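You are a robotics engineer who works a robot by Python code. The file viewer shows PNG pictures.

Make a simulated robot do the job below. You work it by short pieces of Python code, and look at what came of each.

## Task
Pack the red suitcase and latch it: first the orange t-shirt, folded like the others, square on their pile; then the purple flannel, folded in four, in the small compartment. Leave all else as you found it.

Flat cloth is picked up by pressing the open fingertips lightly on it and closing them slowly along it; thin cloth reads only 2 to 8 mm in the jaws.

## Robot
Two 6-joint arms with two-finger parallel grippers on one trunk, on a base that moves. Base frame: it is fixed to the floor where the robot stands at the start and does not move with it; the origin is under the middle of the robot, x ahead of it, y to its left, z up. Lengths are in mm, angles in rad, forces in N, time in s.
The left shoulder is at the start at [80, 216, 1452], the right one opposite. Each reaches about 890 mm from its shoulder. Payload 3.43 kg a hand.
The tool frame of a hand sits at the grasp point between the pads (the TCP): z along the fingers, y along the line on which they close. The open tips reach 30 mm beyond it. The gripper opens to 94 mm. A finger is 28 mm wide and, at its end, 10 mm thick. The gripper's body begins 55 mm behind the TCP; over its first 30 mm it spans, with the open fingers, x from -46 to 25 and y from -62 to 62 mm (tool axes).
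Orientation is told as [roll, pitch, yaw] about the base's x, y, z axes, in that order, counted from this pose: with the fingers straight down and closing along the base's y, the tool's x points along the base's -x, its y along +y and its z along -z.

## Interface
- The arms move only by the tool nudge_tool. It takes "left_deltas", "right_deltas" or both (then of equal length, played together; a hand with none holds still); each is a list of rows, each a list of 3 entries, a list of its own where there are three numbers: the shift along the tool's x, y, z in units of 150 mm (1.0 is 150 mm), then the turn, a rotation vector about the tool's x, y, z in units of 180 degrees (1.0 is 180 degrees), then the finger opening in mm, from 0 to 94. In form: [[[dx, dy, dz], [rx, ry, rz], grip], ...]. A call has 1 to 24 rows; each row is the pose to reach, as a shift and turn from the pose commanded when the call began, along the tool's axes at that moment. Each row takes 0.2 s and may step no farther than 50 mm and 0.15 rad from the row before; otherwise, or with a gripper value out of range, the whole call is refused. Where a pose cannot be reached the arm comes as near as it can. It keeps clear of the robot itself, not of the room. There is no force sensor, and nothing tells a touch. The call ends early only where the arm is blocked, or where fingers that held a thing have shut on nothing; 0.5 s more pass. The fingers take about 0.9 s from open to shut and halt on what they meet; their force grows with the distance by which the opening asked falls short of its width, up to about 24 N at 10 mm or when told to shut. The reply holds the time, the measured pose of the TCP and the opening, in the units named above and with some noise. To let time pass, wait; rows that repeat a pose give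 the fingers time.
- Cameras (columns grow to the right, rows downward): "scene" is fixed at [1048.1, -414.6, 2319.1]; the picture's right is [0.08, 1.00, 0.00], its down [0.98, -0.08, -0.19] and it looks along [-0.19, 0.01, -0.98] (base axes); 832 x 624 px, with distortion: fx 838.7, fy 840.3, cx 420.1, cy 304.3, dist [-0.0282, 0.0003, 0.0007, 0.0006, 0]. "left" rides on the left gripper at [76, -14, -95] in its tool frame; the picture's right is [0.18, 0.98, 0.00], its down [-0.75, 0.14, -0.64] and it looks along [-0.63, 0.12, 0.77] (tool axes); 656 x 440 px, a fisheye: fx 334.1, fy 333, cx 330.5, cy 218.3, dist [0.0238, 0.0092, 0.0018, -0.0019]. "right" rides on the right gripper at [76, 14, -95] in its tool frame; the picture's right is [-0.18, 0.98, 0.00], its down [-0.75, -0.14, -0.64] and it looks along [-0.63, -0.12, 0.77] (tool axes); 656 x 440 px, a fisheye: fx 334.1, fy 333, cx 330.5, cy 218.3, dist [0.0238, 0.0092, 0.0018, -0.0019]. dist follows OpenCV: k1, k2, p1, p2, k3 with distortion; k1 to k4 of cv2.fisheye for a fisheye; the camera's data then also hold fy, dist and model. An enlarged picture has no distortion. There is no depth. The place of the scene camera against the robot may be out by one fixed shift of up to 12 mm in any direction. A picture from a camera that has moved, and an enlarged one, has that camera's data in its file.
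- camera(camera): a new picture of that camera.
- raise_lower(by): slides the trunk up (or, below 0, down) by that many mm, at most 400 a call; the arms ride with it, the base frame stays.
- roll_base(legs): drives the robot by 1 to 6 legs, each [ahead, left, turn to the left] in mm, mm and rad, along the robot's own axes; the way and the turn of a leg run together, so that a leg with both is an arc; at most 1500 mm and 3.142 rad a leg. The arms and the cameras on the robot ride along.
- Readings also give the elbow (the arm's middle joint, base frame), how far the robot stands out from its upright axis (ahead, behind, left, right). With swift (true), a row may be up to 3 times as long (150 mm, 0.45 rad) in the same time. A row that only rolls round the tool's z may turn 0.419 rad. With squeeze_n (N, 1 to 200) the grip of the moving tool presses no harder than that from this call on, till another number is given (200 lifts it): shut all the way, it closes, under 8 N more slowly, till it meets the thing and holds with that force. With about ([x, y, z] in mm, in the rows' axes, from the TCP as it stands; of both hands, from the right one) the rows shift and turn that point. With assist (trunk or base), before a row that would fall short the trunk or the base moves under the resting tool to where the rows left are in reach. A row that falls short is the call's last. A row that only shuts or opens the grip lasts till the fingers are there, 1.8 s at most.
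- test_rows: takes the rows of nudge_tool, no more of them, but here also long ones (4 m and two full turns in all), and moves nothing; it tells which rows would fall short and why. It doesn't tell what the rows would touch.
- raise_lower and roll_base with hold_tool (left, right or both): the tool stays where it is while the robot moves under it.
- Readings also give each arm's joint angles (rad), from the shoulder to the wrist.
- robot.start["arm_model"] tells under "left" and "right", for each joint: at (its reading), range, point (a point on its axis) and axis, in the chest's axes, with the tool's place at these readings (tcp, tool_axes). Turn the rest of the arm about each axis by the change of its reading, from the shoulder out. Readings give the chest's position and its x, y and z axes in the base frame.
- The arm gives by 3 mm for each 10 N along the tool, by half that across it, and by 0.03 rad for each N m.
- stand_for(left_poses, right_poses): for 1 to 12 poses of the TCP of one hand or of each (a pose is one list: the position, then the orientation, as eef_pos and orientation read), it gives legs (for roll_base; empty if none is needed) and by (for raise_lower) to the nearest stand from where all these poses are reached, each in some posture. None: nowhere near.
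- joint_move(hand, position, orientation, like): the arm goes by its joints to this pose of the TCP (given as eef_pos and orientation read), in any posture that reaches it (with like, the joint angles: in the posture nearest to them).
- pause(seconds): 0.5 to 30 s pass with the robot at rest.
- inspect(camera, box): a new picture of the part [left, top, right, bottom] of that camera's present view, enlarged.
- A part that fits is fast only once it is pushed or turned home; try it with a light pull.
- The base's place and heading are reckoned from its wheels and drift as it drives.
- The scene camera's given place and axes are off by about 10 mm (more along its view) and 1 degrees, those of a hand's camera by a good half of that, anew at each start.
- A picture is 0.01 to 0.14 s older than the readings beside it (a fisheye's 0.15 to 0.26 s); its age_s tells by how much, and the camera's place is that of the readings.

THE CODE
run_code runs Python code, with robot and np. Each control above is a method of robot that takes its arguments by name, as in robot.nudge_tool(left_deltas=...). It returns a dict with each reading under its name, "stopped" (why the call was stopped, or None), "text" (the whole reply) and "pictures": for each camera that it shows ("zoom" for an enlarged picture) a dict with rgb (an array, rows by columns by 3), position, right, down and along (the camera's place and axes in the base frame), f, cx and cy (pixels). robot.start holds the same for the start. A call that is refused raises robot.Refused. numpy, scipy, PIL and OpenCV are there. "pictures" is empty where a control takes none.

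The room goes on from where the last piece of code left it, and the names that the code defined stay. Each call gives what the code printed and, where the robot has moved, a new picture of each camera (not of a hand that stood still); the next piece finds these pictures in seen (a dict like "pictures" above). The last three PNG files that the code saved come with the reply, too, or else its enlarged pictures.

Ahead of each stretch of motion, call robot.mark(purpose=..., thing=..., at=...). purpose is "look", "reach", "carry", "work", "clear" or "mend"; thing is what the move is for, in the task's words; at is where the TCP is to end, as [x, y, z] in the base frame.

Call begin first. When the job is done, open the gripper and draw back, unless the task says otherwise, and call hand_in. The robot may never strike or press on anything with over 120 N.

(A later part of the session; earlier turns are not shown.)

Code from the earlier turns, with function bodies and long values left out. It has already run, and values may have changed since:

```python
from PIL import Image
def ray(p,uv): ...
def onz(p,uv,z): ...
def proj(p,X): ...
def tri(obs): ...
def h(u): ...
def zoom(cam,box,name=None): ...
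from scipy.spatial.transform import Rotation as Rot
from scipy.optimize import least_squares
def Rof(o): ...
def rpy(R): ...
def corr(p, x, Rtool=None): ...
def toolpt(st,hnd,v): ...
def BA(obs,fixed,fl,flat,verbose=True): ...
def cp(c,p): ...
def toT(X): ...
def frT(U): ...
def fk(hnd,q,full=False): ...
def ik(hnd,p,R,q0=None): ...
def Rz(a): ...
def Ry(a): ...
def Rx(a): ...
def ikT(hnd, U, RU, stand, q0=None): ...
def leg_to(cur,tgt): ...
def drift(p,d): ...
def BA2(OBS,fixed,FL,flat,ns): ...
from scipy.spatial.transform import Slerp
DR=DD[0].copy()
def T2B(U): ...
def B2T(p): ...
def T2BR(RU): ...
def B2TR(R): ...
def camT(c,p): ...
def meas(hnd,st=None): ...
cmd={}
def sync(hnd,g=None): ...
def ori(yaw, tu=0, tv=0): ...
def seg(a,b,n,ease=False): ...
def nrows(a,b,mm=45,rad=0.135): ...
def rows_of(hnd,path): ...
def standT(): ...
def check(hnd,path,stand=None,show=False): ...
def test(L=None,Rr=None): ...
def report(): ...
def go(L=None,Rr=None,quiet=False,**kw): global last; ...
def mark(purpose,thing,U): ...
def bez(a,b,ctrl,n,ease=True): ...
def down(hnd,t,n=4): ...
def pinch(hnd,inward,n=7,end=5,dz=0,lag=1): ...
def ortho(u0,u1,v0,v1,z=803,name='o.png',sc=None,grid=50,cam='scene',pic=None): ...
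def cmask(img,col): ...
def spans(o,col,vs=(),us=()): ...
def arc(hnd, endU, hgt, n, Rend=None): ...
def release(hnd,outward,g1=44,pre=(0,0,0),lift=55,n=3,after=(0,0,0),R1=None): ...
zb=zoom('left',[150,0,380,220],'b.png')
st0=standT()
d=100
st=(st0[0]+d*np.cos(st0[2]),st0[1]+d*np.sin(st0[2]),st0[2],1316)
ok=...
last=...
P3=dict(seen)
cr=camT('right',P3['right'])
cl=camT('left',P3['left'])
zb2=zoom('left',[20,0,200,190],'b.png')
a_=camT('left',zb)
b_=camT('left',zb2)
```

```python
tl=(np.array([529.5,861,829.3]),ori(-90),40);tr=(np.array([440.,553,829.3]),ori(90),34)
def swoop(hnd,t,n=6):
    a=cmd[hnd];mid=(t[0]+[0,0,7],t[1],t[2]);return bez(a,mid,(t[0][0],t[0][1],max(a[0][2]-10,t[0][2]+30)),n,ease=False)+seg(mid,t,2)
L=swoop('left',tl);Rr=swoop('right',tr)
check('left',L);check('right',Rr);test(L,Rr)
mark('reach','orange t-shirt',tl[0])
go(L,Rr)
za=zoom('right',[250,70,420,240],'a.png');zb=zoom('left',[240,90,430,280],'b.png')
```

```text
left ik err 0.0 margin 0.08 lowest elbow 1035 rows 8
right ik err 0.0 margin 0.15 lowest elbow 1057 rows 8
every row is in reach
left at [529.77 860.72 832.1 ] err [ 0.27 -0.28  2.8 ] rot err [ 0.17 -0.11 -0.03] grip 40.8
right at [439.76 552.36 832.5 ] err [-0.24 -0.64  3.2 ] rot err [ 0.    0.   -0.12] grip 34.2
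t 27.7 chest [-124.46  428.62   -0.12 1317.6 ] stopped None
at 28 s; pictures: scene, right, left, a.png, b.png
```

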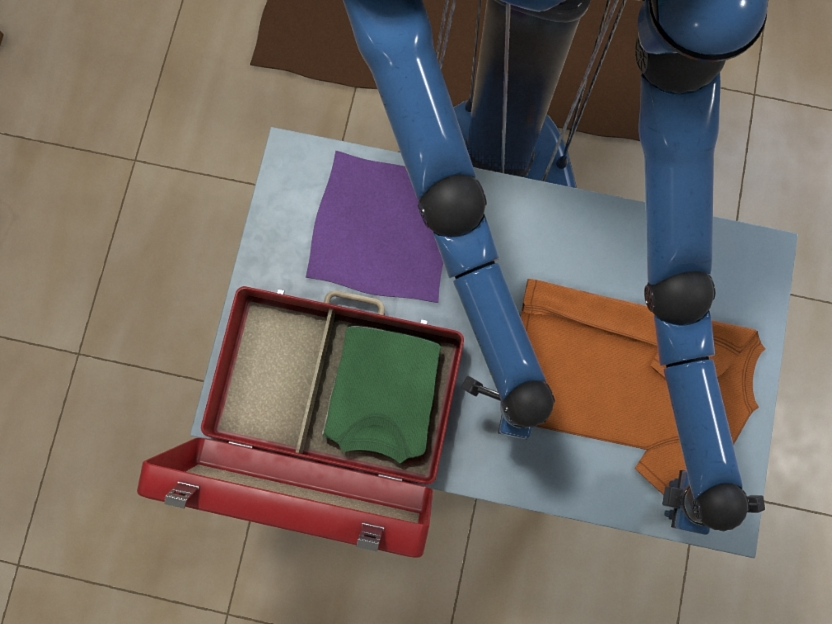

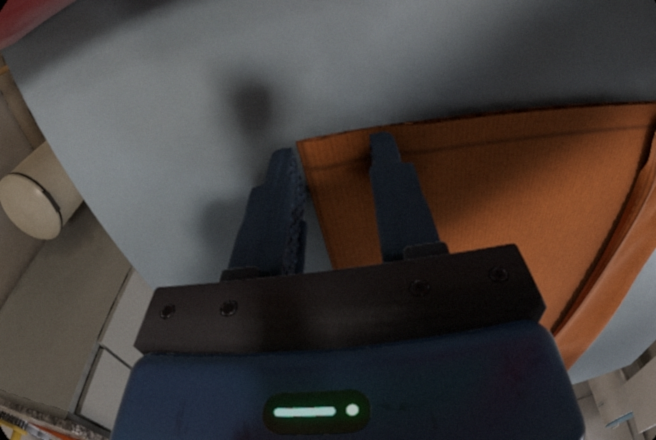

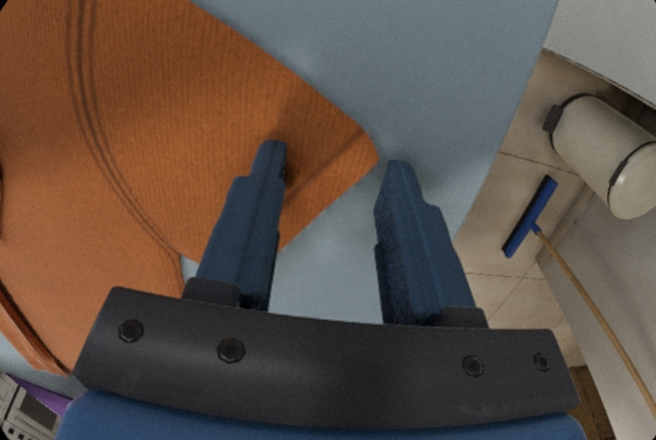

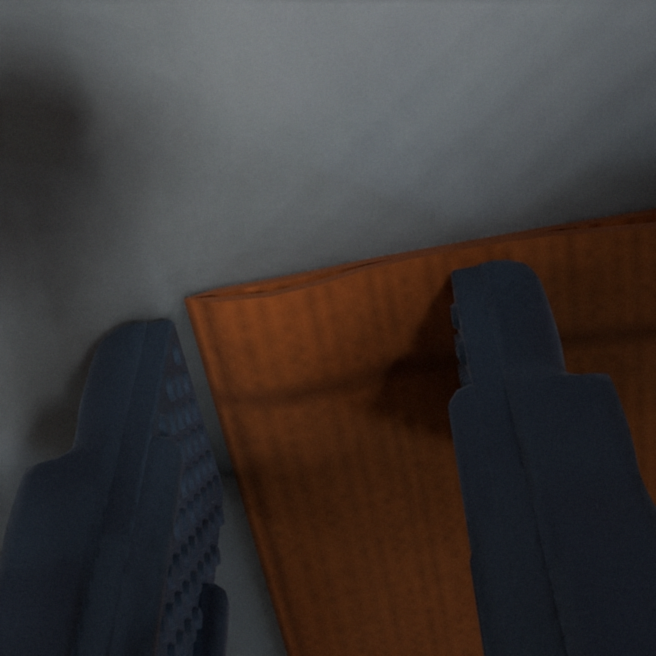

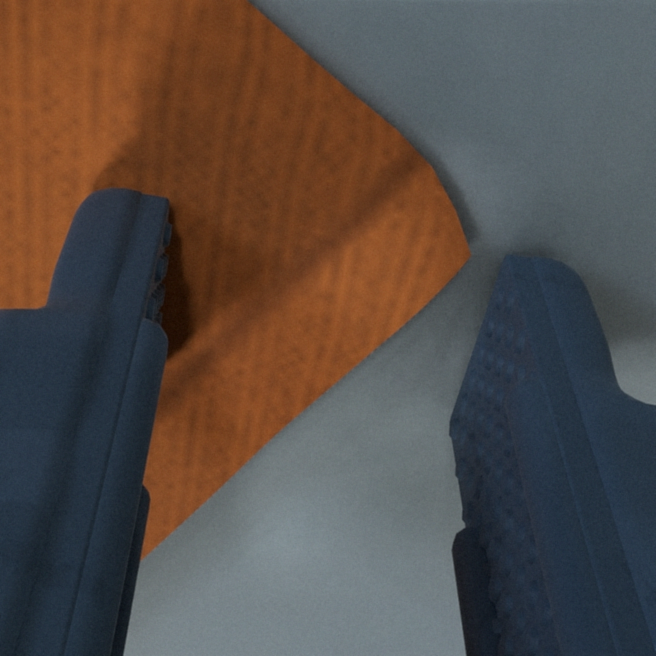

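```python
mark('reach','orange t-shirt',cmd['left'][0]+[-18,0,0])
go(pinch('left',(-1,0,0),dz=0.5,lag=0),pinch('right',(-1,0,0),dz=0.5,lag=0))
za=zoom('right',[250,70,420,240],'a.png');zb=zoom('left',[240,70,450,280],'b.png')
o=ortho(100,600,480,1030);spans(o,'orange',vs=(600,650,700,770,960,982))
```

```text
left at [512.63 860.69 832.3 ] err [ 0.63 -0.31  2.5 ] rot err [ 0.29 -0.4   0.03] grip 4.8
right at [426.12 553.19 832.7 ] err [0.62 0.19 2.9 ] rot err [ 0.29 -0.17 -0.12] grip 4.2
t 29.6 chest [-124.2   428.8    -0.12 1317.4 ] stopped None
v=600: u 195..349 mid 272 w 153
v=650: u 197..448 mid 323 w 250
v=700: u 198..452 mid 325 w 254
v=770: u 217..455 mid 336 w 238
v=960: u 205..384 mid 294 w 179
v=982: u 339..344 mid 342 w 4
at 30 s; pictures: scene, right, left, a.png, b.png, o.png
```

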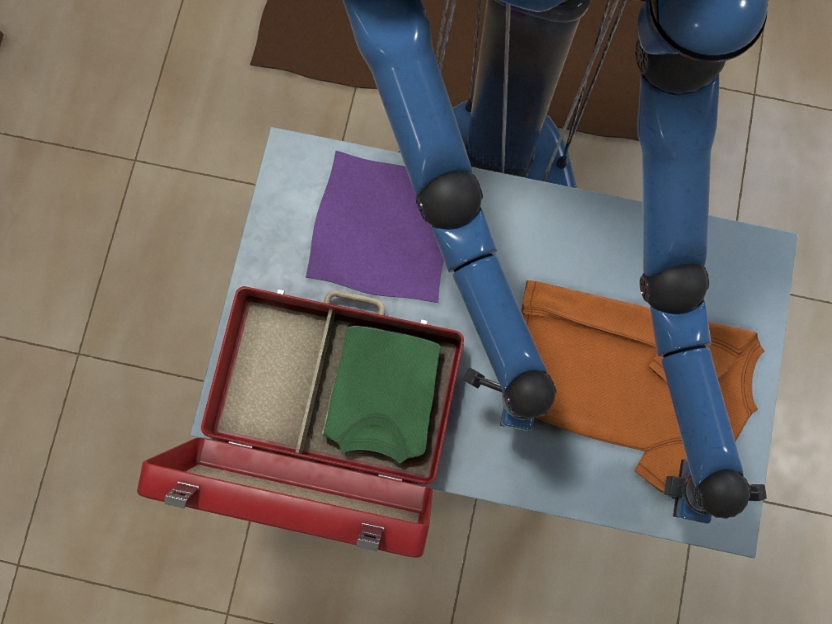

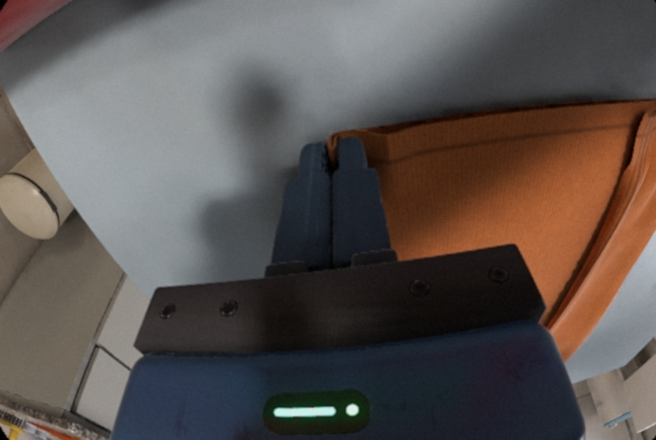

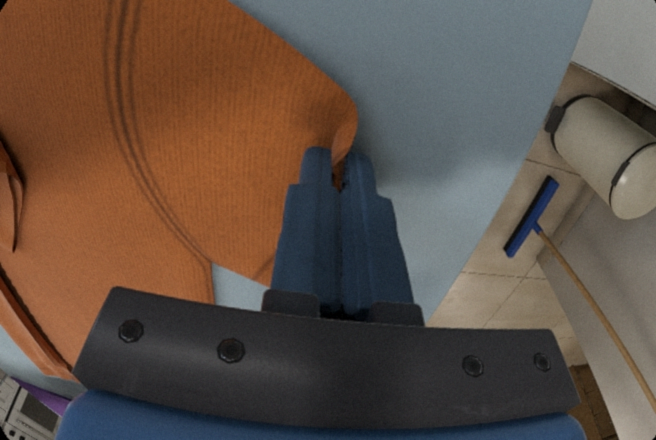

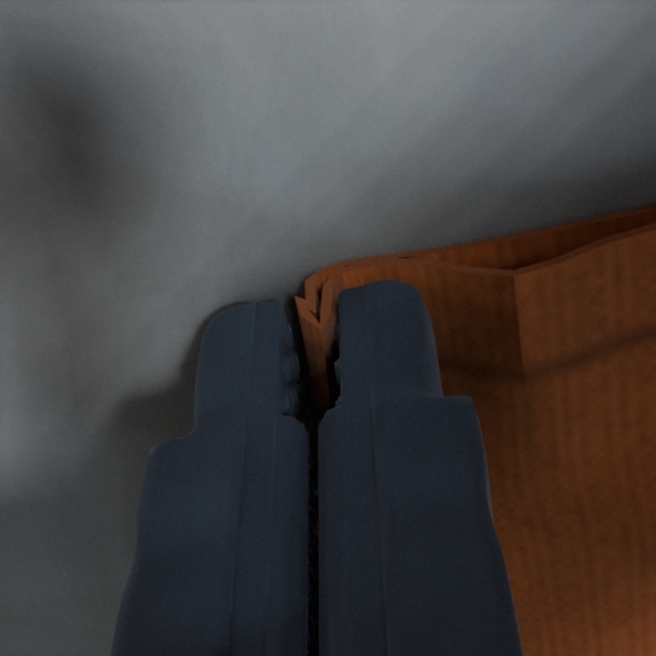

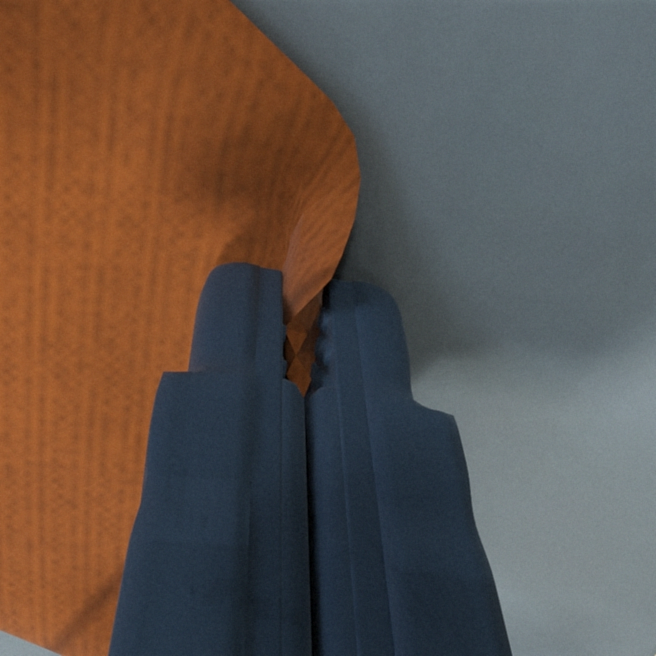

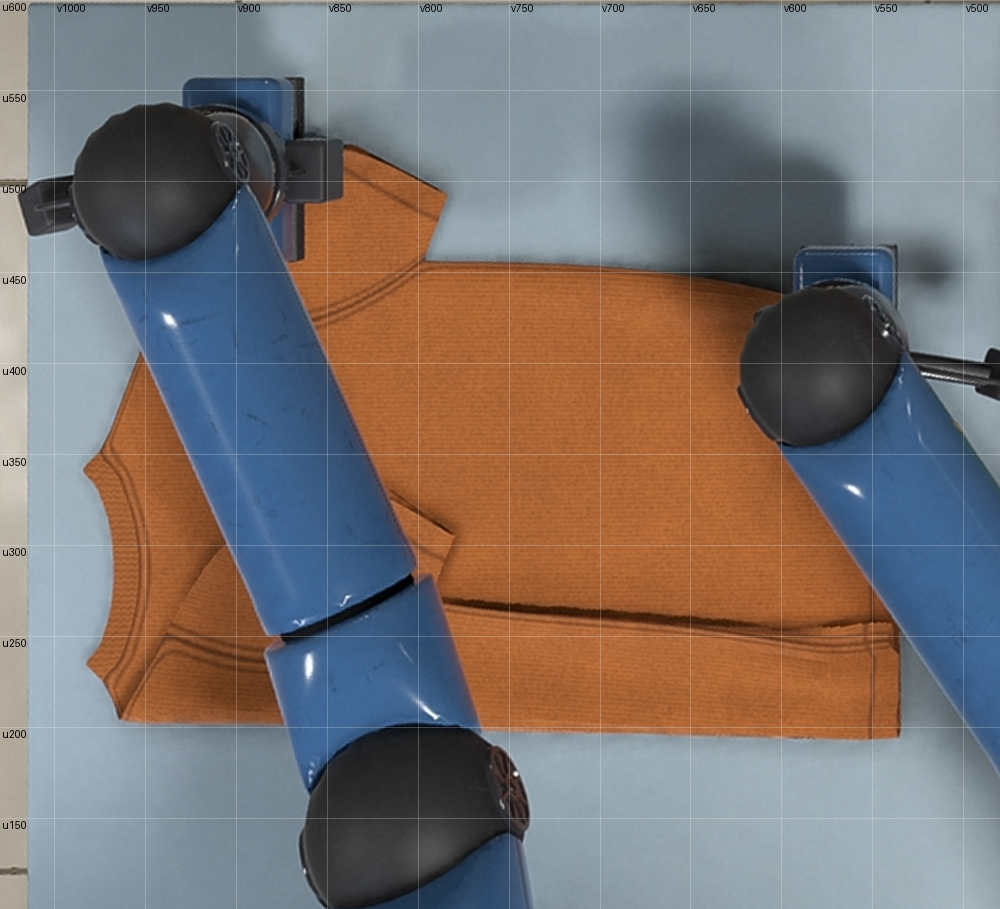

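```python
L=arc('left',(250,861,818),104,13,ori(-90,32));Rr=arc('right',(326,553,812),52,13,ori(90,32))
check('left',L);check('right',Rr);test(L,Rr)
```

```text
left ik err 0.0 margin 0.03 lowest elbow 953 rows 13
right ik err 0.0 margin 0.31 lowest elbow 975 rows 13
left hand would fall short: row 13 (row 13: the arm would meet the robot's body; short by 3.0 mm and 0.0 rad; the last pose is in reach with the trunk moved by -50.0 mm; with assist the robot looks for a place from which the rows are in reach)
right hand would fall short: row 12, 13 (row 12: the arm would meet the robot's body; short by 6.0 mm and 0.017 rad; no clear posture reaches the last pose from here; it does with the base 0.0 mm ahead and 100.0 to the left; it does with the tool turned by [0.07, 0.244, 0.0] rad about the base axes; with assist the robot looks for a place from which the
at 30 s; pictures: scene
```

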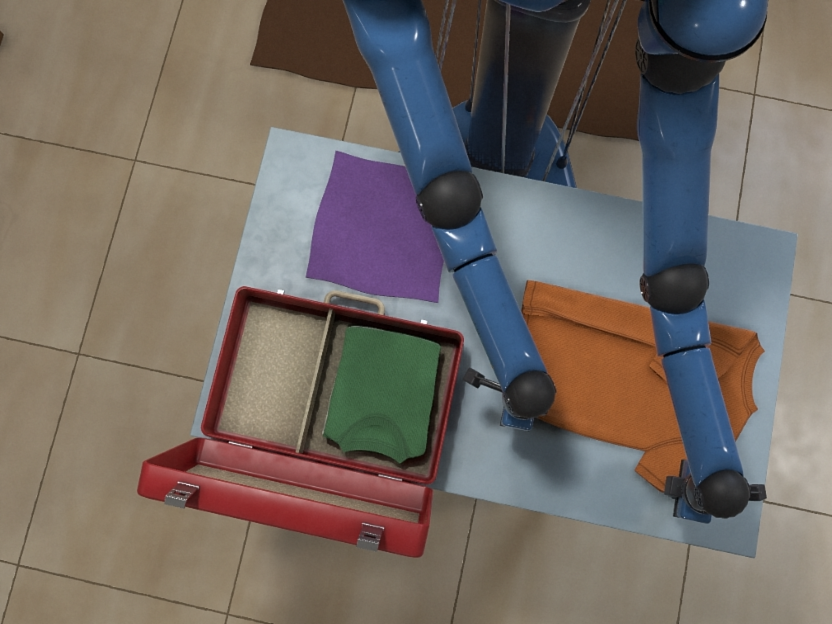

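```python
def tt(L=None,Rr=None):
    kw={}
    if L: kw['left_deltas']=rows_of('left',L)
    if Rr: kw['right_deltas']=rows_of('right',Rr)
    t=robot.test_rows(**kw)['text'];return t
for a,b in [(24,15),(20,10),(16,5)]:
    L=arc('left',(250,861,818),100,13,ori(-90,a));Rr=arc('right',(326,553,812),52,13,ori(90,b))
    L[:]=[(p,R,g) for p,R,g in L]
    check('left',L);check('right',Rr);print(a,b,tt(L,Rr)[:400])
check('right',arc('right',(326,553,812),52,13,ori(90,32))[-4:],show=True)
check('left',arc('left',(250,861,818),104,13,ori(-90,32))[-3:],show=True)
```

```text
left ik err 3.9 margin 0.00 lowest elbow 953 rows 13
right ik err 0.0 margin 0.23 lowest elbow 994 rows 13
24 15 left hand would fall short: row 7 (row 7: joint 5 at its end (1 is at the shoulder); short by 21.0 mm and 0.017 rad; another posture of the arm reaches the last pose; with assist the robot looks for a place from which the rows are in reach)
left ik err 9.2 margin 0.00 lowest elbow 953 rows 13
right ik err 0.0 margin 0.20 lowest elbow 1001 rows 13
20 10 left hand would fall short: row 6, 7, 8 (row 6: joint 5 at its end (1 is at the shoulder); short by 18.0 mm and 0.017 rad; another posture of the arm reaches the last pose; with assist the robot looks for a place from which the rows are in reach)
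left ik err 14.5 margin 0.00 lowest elbow 953 rows 13
right ik err 0.0 margin 0.18 lowest elbow 1009 rows 13
16 5 left hand would fall short: row 6, 7, 8, 9 (row 6: joint 5 at its end (1 is at the shoulder); short by 31.0 mm and 0.017 rad; another posture of the arm reaches the last pose; with assist the robot looks for a place from which the rows are in reach)
0 [328.63 553.   872.24] 0.0 0.4 [-0.95  0.34  0.    1.57 -0.31 -1.61 -0.79] elbow [ 34.38 321.28 988.37]
1 [320.45 553.   862.06] 0.0 0.45 [-0.98  0.3   0.    1.58 -0.35 -1.56 -0.76] elbow [ 23.26 314.54 982.77]
2 [314.21 553.   850.24] 0.0 0.5 [-1.    0.27  0.    1.57 -0.39 -1.51 -0.73] elbow [ 13.69 308.19 978.26]
3 [310.1  553.   837.44] 0.0 0.56 [-1.02  0.24  0.    1.56 -0.43 -1.45 -0.69] elbow [  5.91 302.65 974.81]
right ik err 0.0 margin 0.40 lowest elbow 975 rows 4
0 [257.68 861.   891.74] 0.0 0.26 [ 1.01 -0.11  0.    2.19  0.37 -1.75 -2.33] elbow [-22.09 631.06 953.29]
1 [243.1  861.   868.51] 0.0 0.35 [ 1.07 -0.18  0.    2.16  0.41 -1.65 -2.42] elbow [-35.61 611.72 954.28]
2 [234.1  861.   843.44] 0.0 0.45 [ 1.12 -0.22  0.    2.1   0.46 -1.56 -2.5 ] elbow [-43.67 596.61 955.95]
left ik err 0.0 margin 0.26 lowest elbow 953 rows 3
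at 30 s; pictures: scene
```

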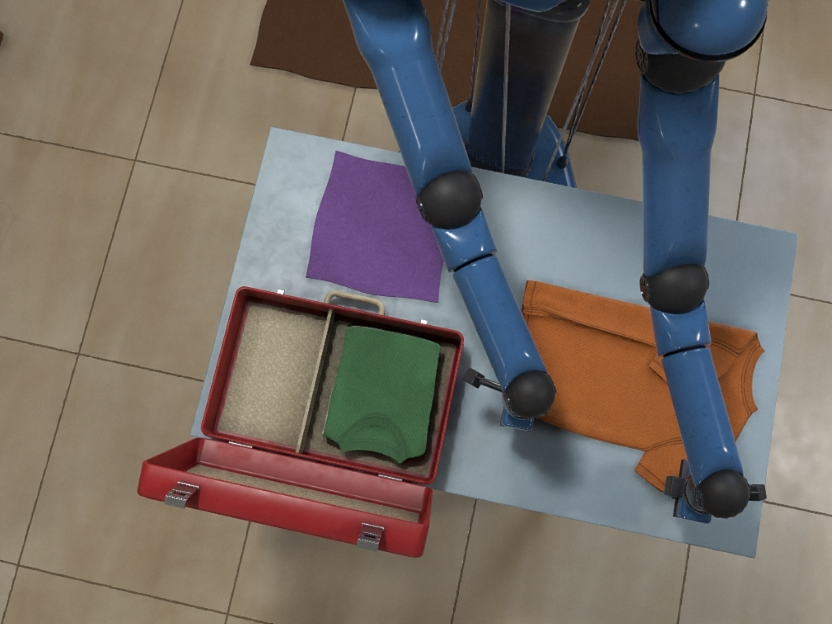

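```python
def arc(hnd,endU,hgt,n,Rend=None,early=1.0):
    p,R,g=cmd[hnd];t0=p+R[:,2]*30;t0[2]=max(t0[2],802);t1=np.array(endU,float);Rend=R if Rend is None else Rend
    sl=Slerp([0,1],Rot.from_matrix([R,Rend]));out=[]
    for i in range(1,n+1):
        t=i/n;a=np.pi*t;k=(1-np.cos(a))/2;k=0.75*k+0.25*t
        tip=t0*(1-k)+t1*k+[0,0,hgt*np.sin(a)];Ri=sl(min(1,t/early)).as_matrix()
        out.append((tip-Ri[:,2]*30,Ri,g))
    return out
L=arc('left',(250,861,818),102,13,ori(-90,24),early=0.6);Rr=arc('right',(326,553,812),52,13,ori(90,12))
check('left',L);check('right',Rr);t=tt(L,Rr);print(t)
if t.startswith('every'):
    mark('work','orange t-shirt',L[-1][0]);go(L,Rr)
    o=ortho(100,600,480,1030);spans(o,'orange',vs=(545,600,650,700,770,850,900,950))
```

```text
left ik err 0.0 margin 0.09 lowest elbow 953 rows 13
right ik err 0.0 margin 0.21 lowest elbow 998 rows 13
every row is in reach
left at [237.74 860.35 844.6 ] err [-0.06 -0.65 -0.81] rot err [ 0.11 -0.18 -0.03] grip 4.8
right at [318.92 551.79 840.9 ] err [-0.85 -1.21 -0.44] rot err [0.11 0.03 0.05] grip 4.2
t 32.6 chest [-123.47  429.13   -0.12 1317.4 ] stopped None
v=545: u 337..372 mid 355 w 35
v=600: u 303..370 mid 337 w 67
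v=650: u 197..372 mid 285 w 175
v=700: u 197..374 mid 286 w 177
v=770: u 200..375 mid 288 w 175
v=850: u 203..376 mid 290 w 173
v=900: u 229..377 mid 303 w 148
v=950: u 207..378 mid 293 w 172
at 33 s; pictures: scene, right, left, o.png
```

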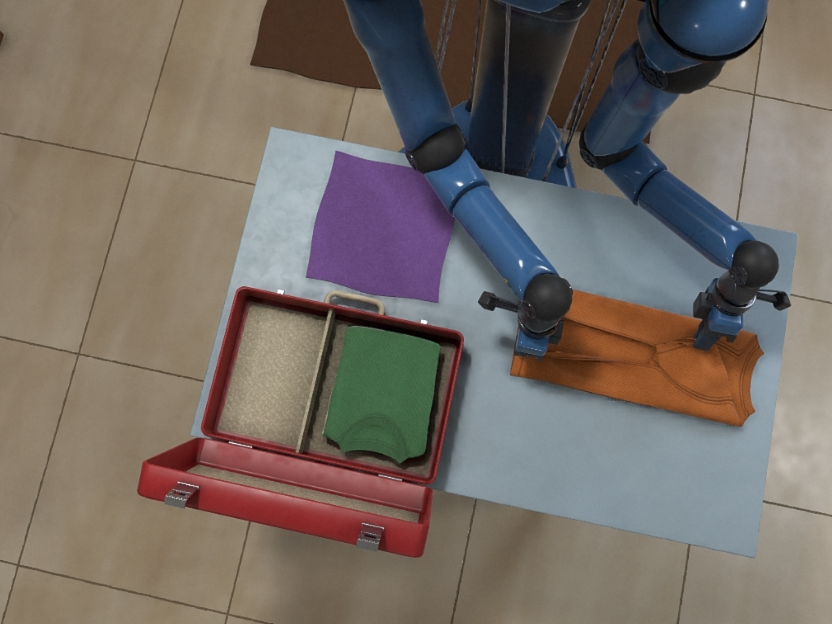

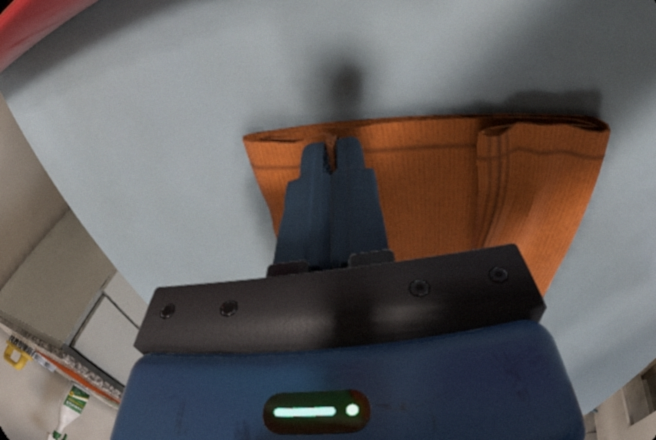

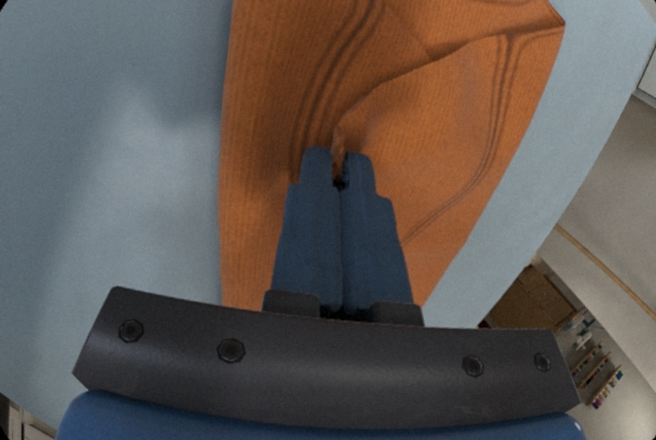

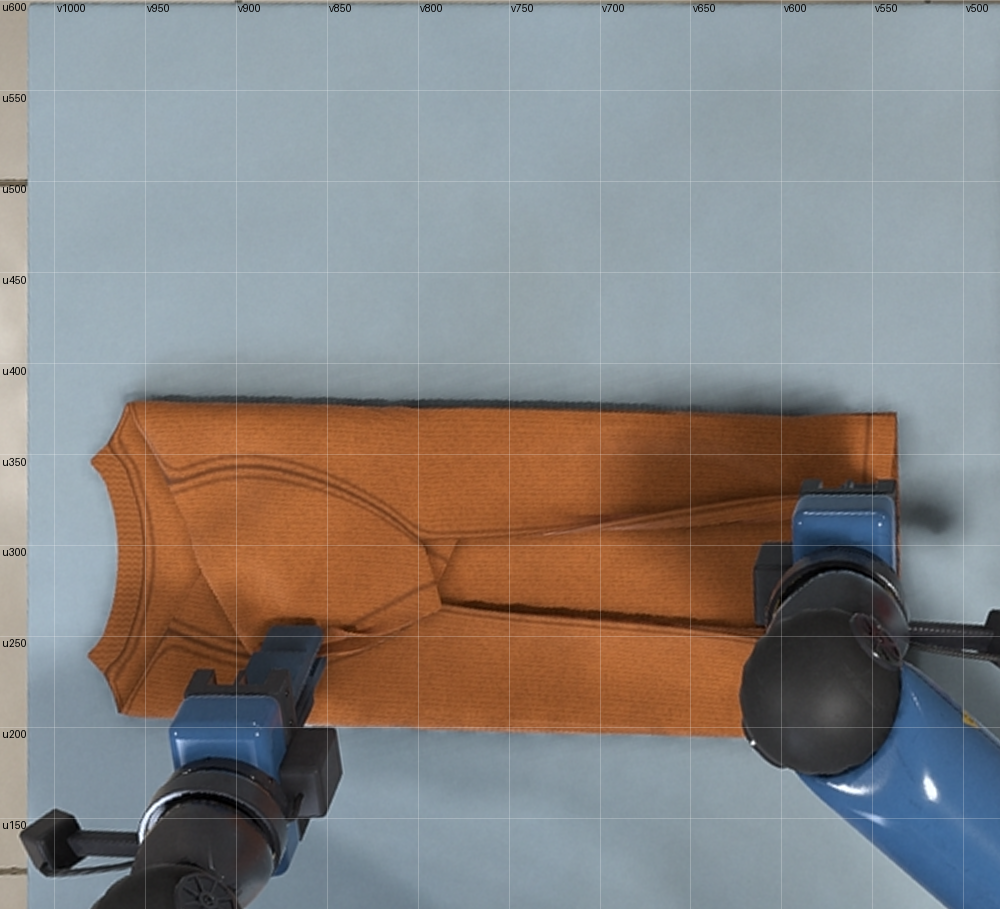

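```python
def oriH(hnd,hd,lean=0,side=0):
    # closing along heading hd (deg, table frame), camera outside; lean = fingers forward, side = fingers to the left
    return Rz(np.radians(hd))@ori(-90 if hnd=='left' else 90,lean,side)
def evalp(hnd,U,R,st,q0=None):
    q0=np.array([0,.4,0,1.4,0,-1.6,-1.5]) if q0 is None else q0
    if hnd=='right' and q0[6]==-1.5: pass
    q,e,mg=ikT(hnd,U,R,st,q0);el=fk(hnd,q,True)[2][3]
    return q,e,mg,np.hypot(el[0],el[1]),el[2]+st[3]
poses=[(555,832,0),(650,950,15),(745,975,25),(850,945,25),(935,845,15),(955,838,12)]
for st in [(283,1230,-90,1340),(283,1200,-90,1370),(283,1170,-90,1400),(150,1200,-80,1350),(100,1170,-75,1370),(40,1160,-70,1350),(0,1130,-65,1350)]:
    stt=(st[0],st[1],np.radians(st[2]),st[3]);print(st)
    for hnd,u in(('left',360),('right',215)):
        out=[]
        for v,z,ln in poses:
            q,e,mg,r,ez=evalp(hnd,(u,v,z),oriH(hnd,-90,ln),stt);out.append(f'{e:4.1f}/{mg:.2f}/{r:.0f}')
        print('   ',hnd,out)
```

```text
(283, 1230, -90, 1340)
    left [' 0.0/0.33/412', ' 0.0/0.16/296', ' 0.0/0.15/239', ' 0.0/0.20/237', ' 0.0/0.33/282', ' 0.0/0.33/290']
    right [' 0.1/0.18/420', ' 0.0/0.16/295', ' 0.0/0.15/238', ' 0.0/0.19/236', ' 0.0/0.34/280', ' 0.0/0.32/288']
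(283, 1200, -90, 1370)
    left [' 0.0/0.58/380', ' 0.0/0.21/274', ' 0.0/0.22/230', ' 0.0/0.21/257', ' 0.0/0.37/308', ' 0.0/0.38/317']
    right [' 0.0/0.55/380', ' 0.0/0.21/273', ' 0.0/0.22/229', ' 0.0/0.23/256', ' 0.0/0.39/306', ' 0.0/0.39/314']
(283, 1170, -90, 1400)
    left [' 0.0/0.63/355', ' 0.0/0.26/254', ' 0.0/0.31/230', ' 0.0/0.24/284', ' 0.0/0.44/334', ' 0.0/0.44/342']
    right [' 0.0/0.64/355', ' 0.0/0.26/253', ' 0.0/0.31/229', ' 0.0/0.25/282', ' 0.0/0.45/330', ' 0.0/0.46/338']
(150, 1200, -80, 1350)
    left [' 0.0/0.39/410', ' 0.0/0.18/299', ' 0.0/0.19/244', ' 0.0/0.15/232', ' 0.0/0.28/262', ' 0.0/0.28/268']
    right [' 0.0/0.58/376', ' 0.0/0.15/274', ' 0.0/0.11/223', ' 0.0/0.10/222', ' 0.0/0.24/253', ' 0.0/0.23/257']
(100, 1170, -75, 1370)
    left [' 0.0/0.35/406', ' 0.0/0.23/292', ' 0.0/0.26/240', ' 0.0/0.18/225', ' 0.0/0.33/239', ' 0.0/0.33/241']
    right [' 0.0/0.56/356', ' 0.0/0.17/259', ' 0.0/0.13/215', ' 0.0/0.10/216', ' 0.0/0.25/238', ' 0.0/0.25/240']
(40, 1160, -70, 1350)
    left [' 1.6/0.18/425', ' 0.0/0.19/311', ' 0.0/0.19/257', ' 0.0/0.19/217', ' 0.0/0.32/204', ' 0.0/0.32/201']
    right [' 0.0/0.51/356', ' 0.0/0.12/265', ' 0.0/0.05/214', ' 0.0/0.01/195', ' 0.0/0.17/205', ' 0.0/0.17/206']
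(0, 1130, -65, 1350)
    left [' 0.0/0.20/420', ' 0.0/0.19/311', ' 0.0/0.18/260', ' 0.0/0.21/216', ' 0.0/0.34/191', ' 0.0/0.34/186']
    right [' 0.0/0.45/341', ' 0.0/0.09/259', ' 0.0/0.01/210', ' 4.5/0.00/187', ' 0.0/0.15/189', ' 0.0/0.16/187']
at 33 s; pictures: none, as the robot has not moved
```

```python
def tip(t,R,g): return (np.array(t,float)-R[:,2]*30,R,g)
L=[tip((249,861,817),ori(-90,19),14),tip((244,861,818),ori(-90,14),26),tip((236,861,818),ori(-90,11),32),tip((226,861,817),ori(-90,10),32),tip((214,861,817),ori(-90,10),32),tip((204,861,819),ori(-90,10),32),tip((200,861,830),ori(-90,10),36),tip((215,858,850),ori(-90,12),36),tip((235,850,865),ori(-90,14),36)]
Rr=[tip((325,553,810),ori(90,9),14),tip((320,553,810),ori(90,6),24),tip((313,553,810),ori(90,5),30),tip((304,553,810),ori(90,5),30),tip((294,553,811),ori(90,5),30),tip((288,553,814),ori(90,5),30),tip((286,553,828),ori(90,5),36),tip((286,553,850),ori(90,5),36),tip((286,553,865),ori(90,5),36)]
check('left',L);check('right',Rr);t=tt(L,Rr);print(t)
if t.startswith('every'):
    mark('clear','orange t-shirt',L[-1][0]);go(L,Rr)
    za=zoom('right',[180,40,520,280],'a.png');zb=zoom('left',[200,20,480,280],'b.png')
```

```text
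left ik err 0.0 margin 0.04 lowest elbow 953 rows 9
right ik err 0.0 margin 0.07 lowest elbow 995 rows 9
every row is in reach
left at [228.07 850.27 894.  ] err [ 0.33  0.27 -0.11] rot err [ 0.   -0.21  0.14] grip 35.7
right at [282.69 552.91 894.8 ] err [-0.69 -0.09 -0.09] rot err [-0.11 -0.1   0.17] grip 36.3
t 34.8 chest [-123.27  429.19   -0.12 1317.4 ] stopped None
at 35 s; pictures: scene, right, left, a.png, b.png
```

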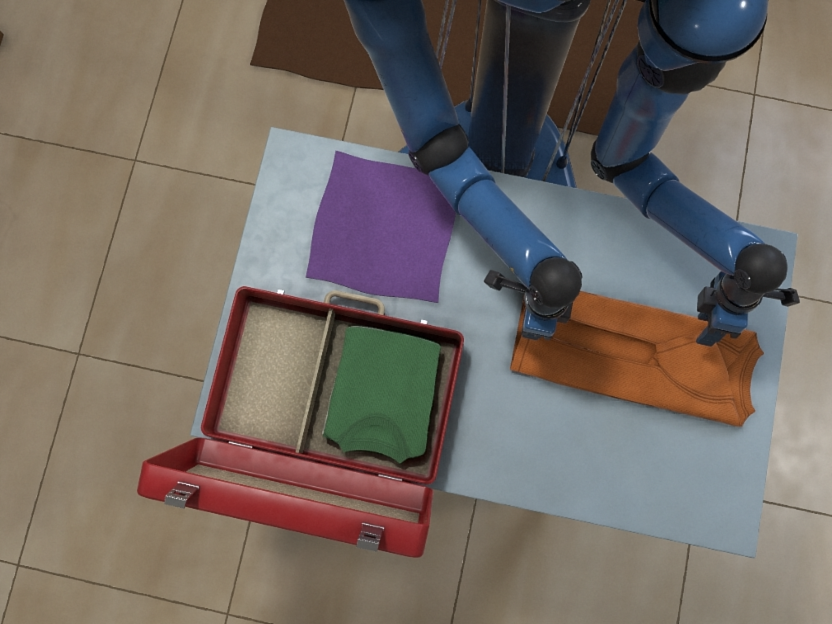

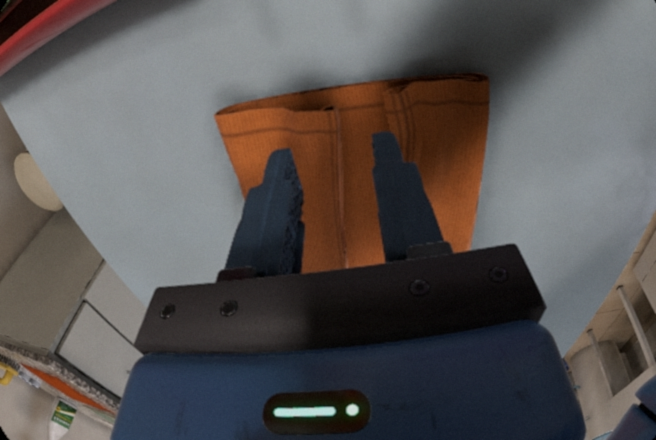

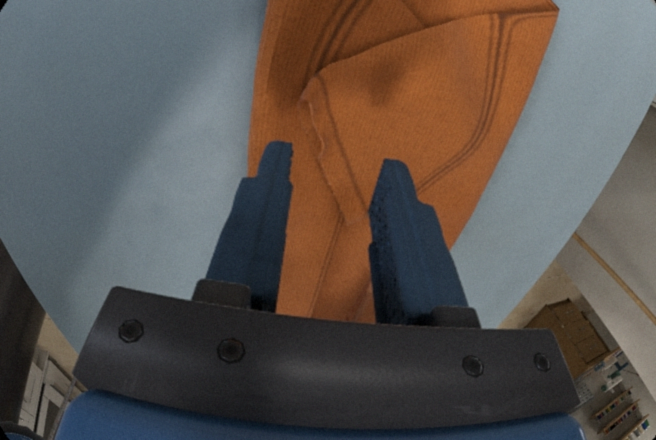

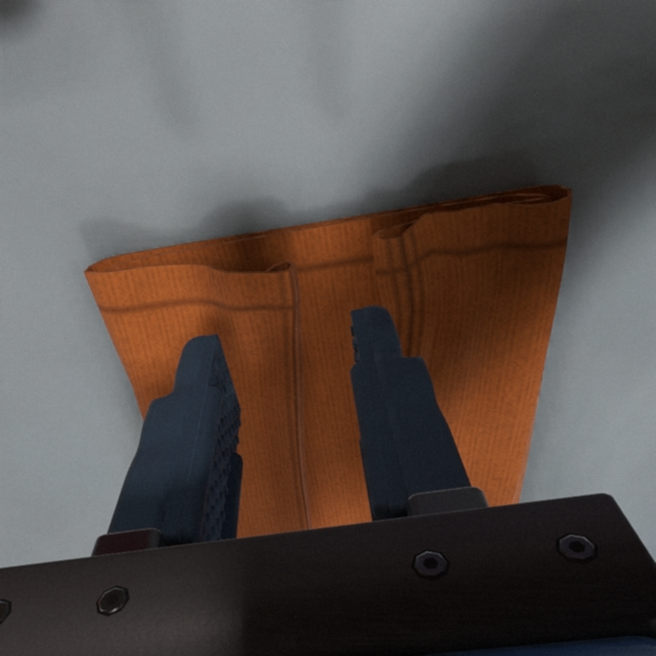

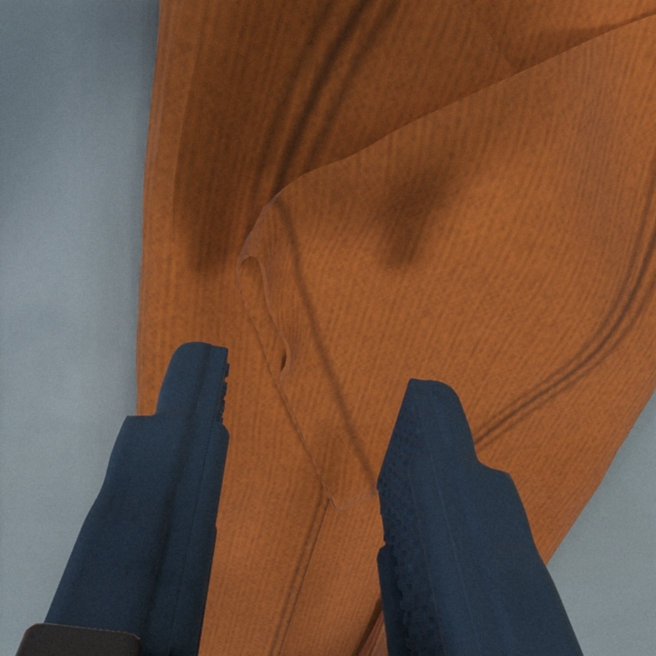

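```python
def legs_via(pts_):
    c=standT();cur=np.array(c[:3]);out=[]
    for u,v,hd in pts_:
        t=np.array([u,v,np.radians(hd)]);out.append(leg_to(cur,t));cur=t
    return out
mark('reach','orange t-shirt',(287,555,900))
last=robot.raise_lower(by=66)
c=standT();hd=np.degrees(c[2])
lg=legs_via([(c[0]-212*np.cos(c[2]),c[1]-212*np.sin(c[2]),hd),(-335,1030,-44),(190,1185,-84)]);print(lg)
last=robot.roll_base(legs=lg);print(last['text'])
sync('left');sync('right');report()
```

```text
[[-211.99999999999997, 2.264374110768876e-14, 0.0], [-251.82136704942806, 529.6435971307193, -0.6515168687055639], [92.70293391547682, 550.9347241369553, -0.6981317007977319]]
clock: 45.1
left_eef_pos: [1296.2, 23.1, 958.5]
left_orientation: [0.248, -0.003, 3.032]
left_gripper_width: 35.7
left_joint angles: [0.949, -0.089, 0.0, 2.231, 0.199, -1.965, -2.309]
left_elbow: [1111.0, 289.0, 1018.0]
right_eef_pos: [994.8, 1.3, 960.0]
right_orientation: [-0.089, 0.003, -0.108]
right_gripper_width: 36.3
right_joint angles: [-0.922, 0.408, 0.0, 1.599, -0.072, -1.946, -0.796]
right_elbow: [801.0, 253.0, 1065.0]
trunk travel left (down, up): [-714.0, 126.0]
robot x, y, heading: [917.3, 418.6, -1.799]
stands out: [440.0, 380.0, 560.0, 380.0]
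chest position: [917.9, 418.2, 1382.3]
chest axes: [[-0.2253, -0.9743, -0.0005], [0.9743, -0.2253, -0.0018], [0.0017, -0.0009, 1.0]]
left at [676.13 914.52 958.5 ] err [0. 0. 0.] rot err [0. 0. 0.] grip 35.7
right at [394.38 805.27 960.  ] err [0. 0. 0.] rot err [0. 0. 0.] grip 36.3
t 45.1 chest [ 198.58 1181.28   -1.5  1382.3 ] stopped None
at 45 s; pictures: scene, right, left
```

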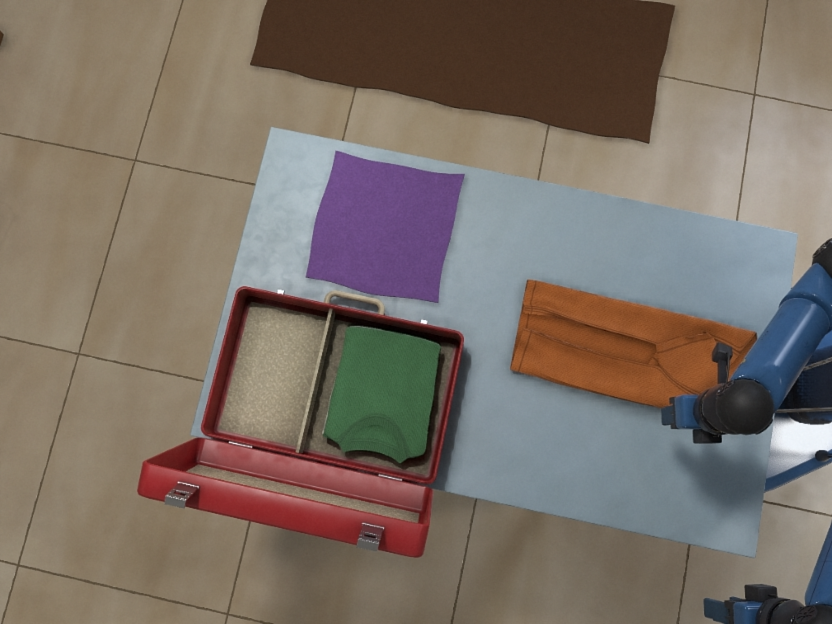

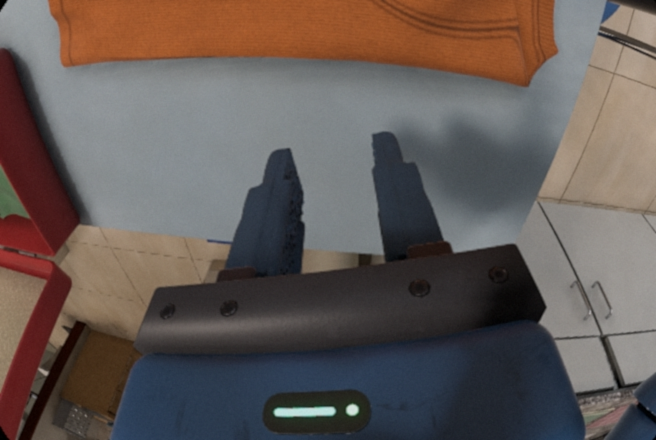

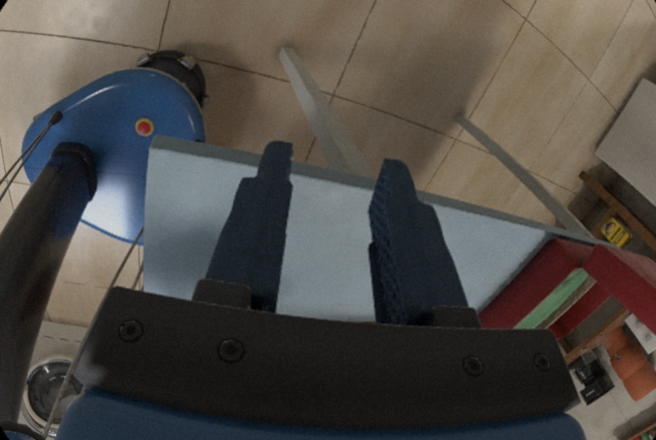

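```python
P4=dict(seen)
o=ortho(150,430,500,1030,z=805,grid=25);spans(o,'orange',vs=(545,560,600,650,700,770,850),us=(200,215,230,280,340,360))
for c in ['left','right']:
    im=Image.fromarray(P4[c]['rgb']); im.resize((im.width*2,im.height*2),Image.LANCZOS).save(f'{c}_x2.png')
```

```text
v=545: u 194..365 mid 279 w 171
v=560: u 194..366 mid 280 w 172
v=600: u 195..367 mid 281 w 173
v=650: u 197..372 mid 284 w 175
v=700: u 197..373 mid 285 w 176
v=770: u 198..375 mid 287 w 176
v=850: u 201..343 mid 272 w 143
u=200: v 536..837 mid 686 w 302
u=215: v 536..965 mid 750 w 429
u=230: v 536..958 mid 747 w 423
u=280: v 536..934 mid 735 w 399
u=340: v 536..863 mid 699 w 327
u=360: v 536..824 mid 680 w 289
at 45 s; pictures: o.png, left_x2.png, right_x2.png
```

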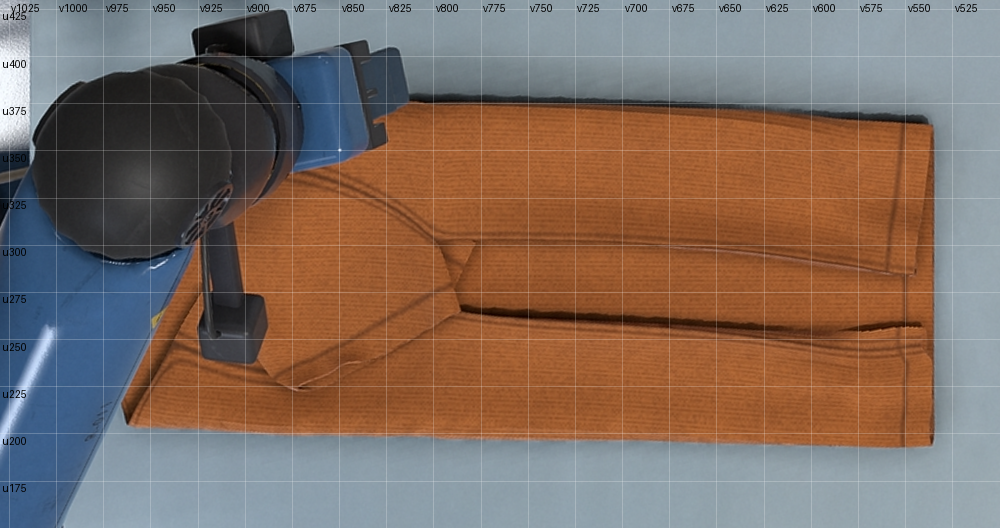

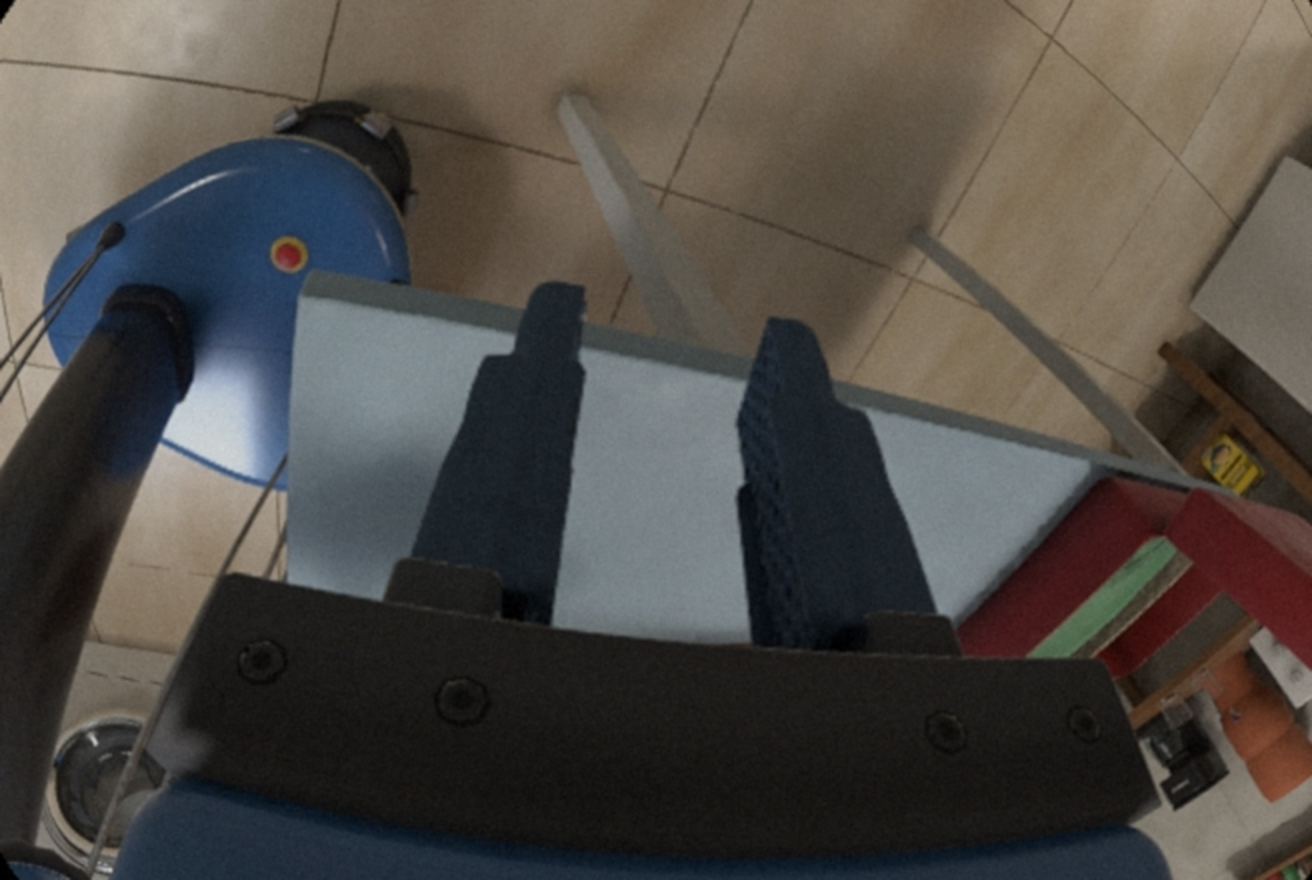

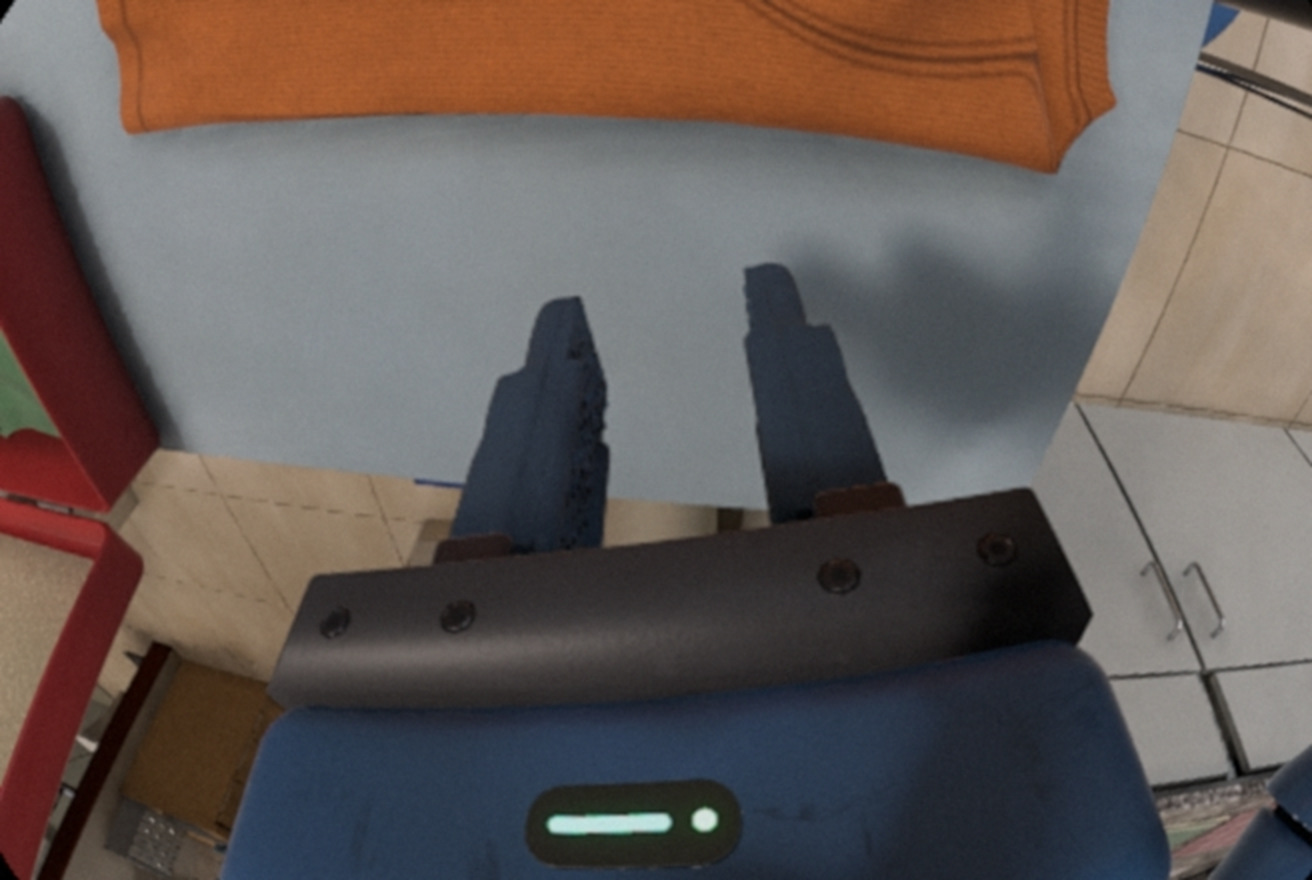

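```python
def register(items):
    # items: (cam, pic, uv, table-frame point, weight)
    global DR
    old={hnd:(T2B(cmd[hnd][0]),T2BR(cmd[hnd][1]),cmd[hnd][2]) for hnd in cmd}
    def f(x):
        global DR
        DR=x*[1,1,0.002];r=[]
        for c,p,u,X,w in items: r+=list((onz(camT(c,p),u,X[2])[0][:2]-X[:2])*w)
        return np.array(r)
    so=least_squares(f,DR/[1,1,0.002]);print('res',f(so.x),'drift',DR.round(4).tolist())
    for hnd,(p,R,g) in old.items(): cmd[hnd]=(B2T(p),B2TR(R),g)
def tile(c,p,u):
    X=frT(onz(camT(c,p),u,0)[0]);a=np.array([np.cos(-0.292),np.sin(-0.292),0]);b=np.array([-a[1],a[0],0])
    return toT(a*(438.3+round((X@a-438.3)/579.9)*579.9)+b*(60.7+round((X@b-60.7)/579.9)*579.9))
it=[('right',P4['right'],h((126,134)),np.array([364,536,805.]),1),('right',P4['right'],h((1056,173)),np.array([378,957,806.]),1),('right',P4['right'],h((1116,102)),np.array([346,980,803.]),1),('left',P4['left'],h((299,295)),np.array([596,1015,799.]),1)]
for u in [(667,191),(914,279)]: it.append(('left',P4['left'],h(u),tile('left',P4['left'],h(u)),0.2))
register(it);report()
```

```text
res [ 0.15 -6.57  1.13  3.79 -1.77  1.1   1.13  1.64 -1.46  0.27 -1.78 -0.14] drift [7.7546, 4.291, 0.0267]
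left at [675.34 930.47 958.5 ] err [0. 0. 0.] rot err [ 0. -0.  0.] grip 35.7
right at [395.86 815.55 960.  ] err [ 0. -0.  0.] rot err [ 0. -0. -0.] grip 36.3
t 45.1 chest [ 192.49 1187.51   -1.48 1382.3 ] stopped None
at 45 s; pictures: none, as the robot has not moved
```

```python
st=list(standT());st[3]-=52
tl=(np.array([348.,551,858]),oriH('left',-90,-6),40);tr=(np.array([211.,551,858]),oriH('right',-90,-6),40)
for hnd,t in(('left',tl),('right',tr)):
    for dz in(0,-28):
        q,e,mg,r,ez=evalp(hnd,t[0]+[0,0,dz],t[1],st,np.array(last[hnd+'_joint angles']));print(hnd,e,mg,q)
```

```text
left 1.3729193489063674e-13 0.3458349783859176 [-0.2   0.79  0.    0.76  0.01 -1.66 -1.46]
left 2.6421578966765886e-13 0.46434911672027557 [-0.2   0.83  0.    0.61  0.01 -1.54 -1.46]
right 2.438912990617484e-13 0.3586653224203302 [-0.29  0.8   0.    0.75  0.04 -1.65 -1.19]
right 2.316812298233936e-13 0.47938704633232 [-0.29  0.84  0.    0.59  0.04 -1.53 -1.19]
at 45 s; pictures: none, as the robot has not moved
```

```python
mark('reach','orange t-shirt',tl[0])
last=robot.raise_lower(by=-52);sync('left');sync('right')
L=bez(cmd['left'],tl,(480,640,910),14);Rr=bez(cmd['right'],tr,(240,690,910),14)
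check('left',L);check('right',Rr);t=tt(L,Rr);print(t)
if t.startswith('every'): go(L,Rr)
```

```text
left ik err 0.0 margin 0.02 lowest elbow 966 rows 14
right ik err 0.0 margin 0.03 lowest elbow 1008 rows 14
every row is in reach
left at [347.2  551.71 857.5 ] err [-0.8   0.71 -0.5 ] rot err [-0.21 -0.17  0.19] grip 38.7
right at [210.15 551.98 857.7 ] err [-0.85  0.98 -0.3 ] rot err [ 0.02  0.11 -0.06] grip 39.3
t 49.6 chest [ 189.81 1188.     -1.48 1329.8 ] stopped None
at 50 s; pictures: scene, right, left
```

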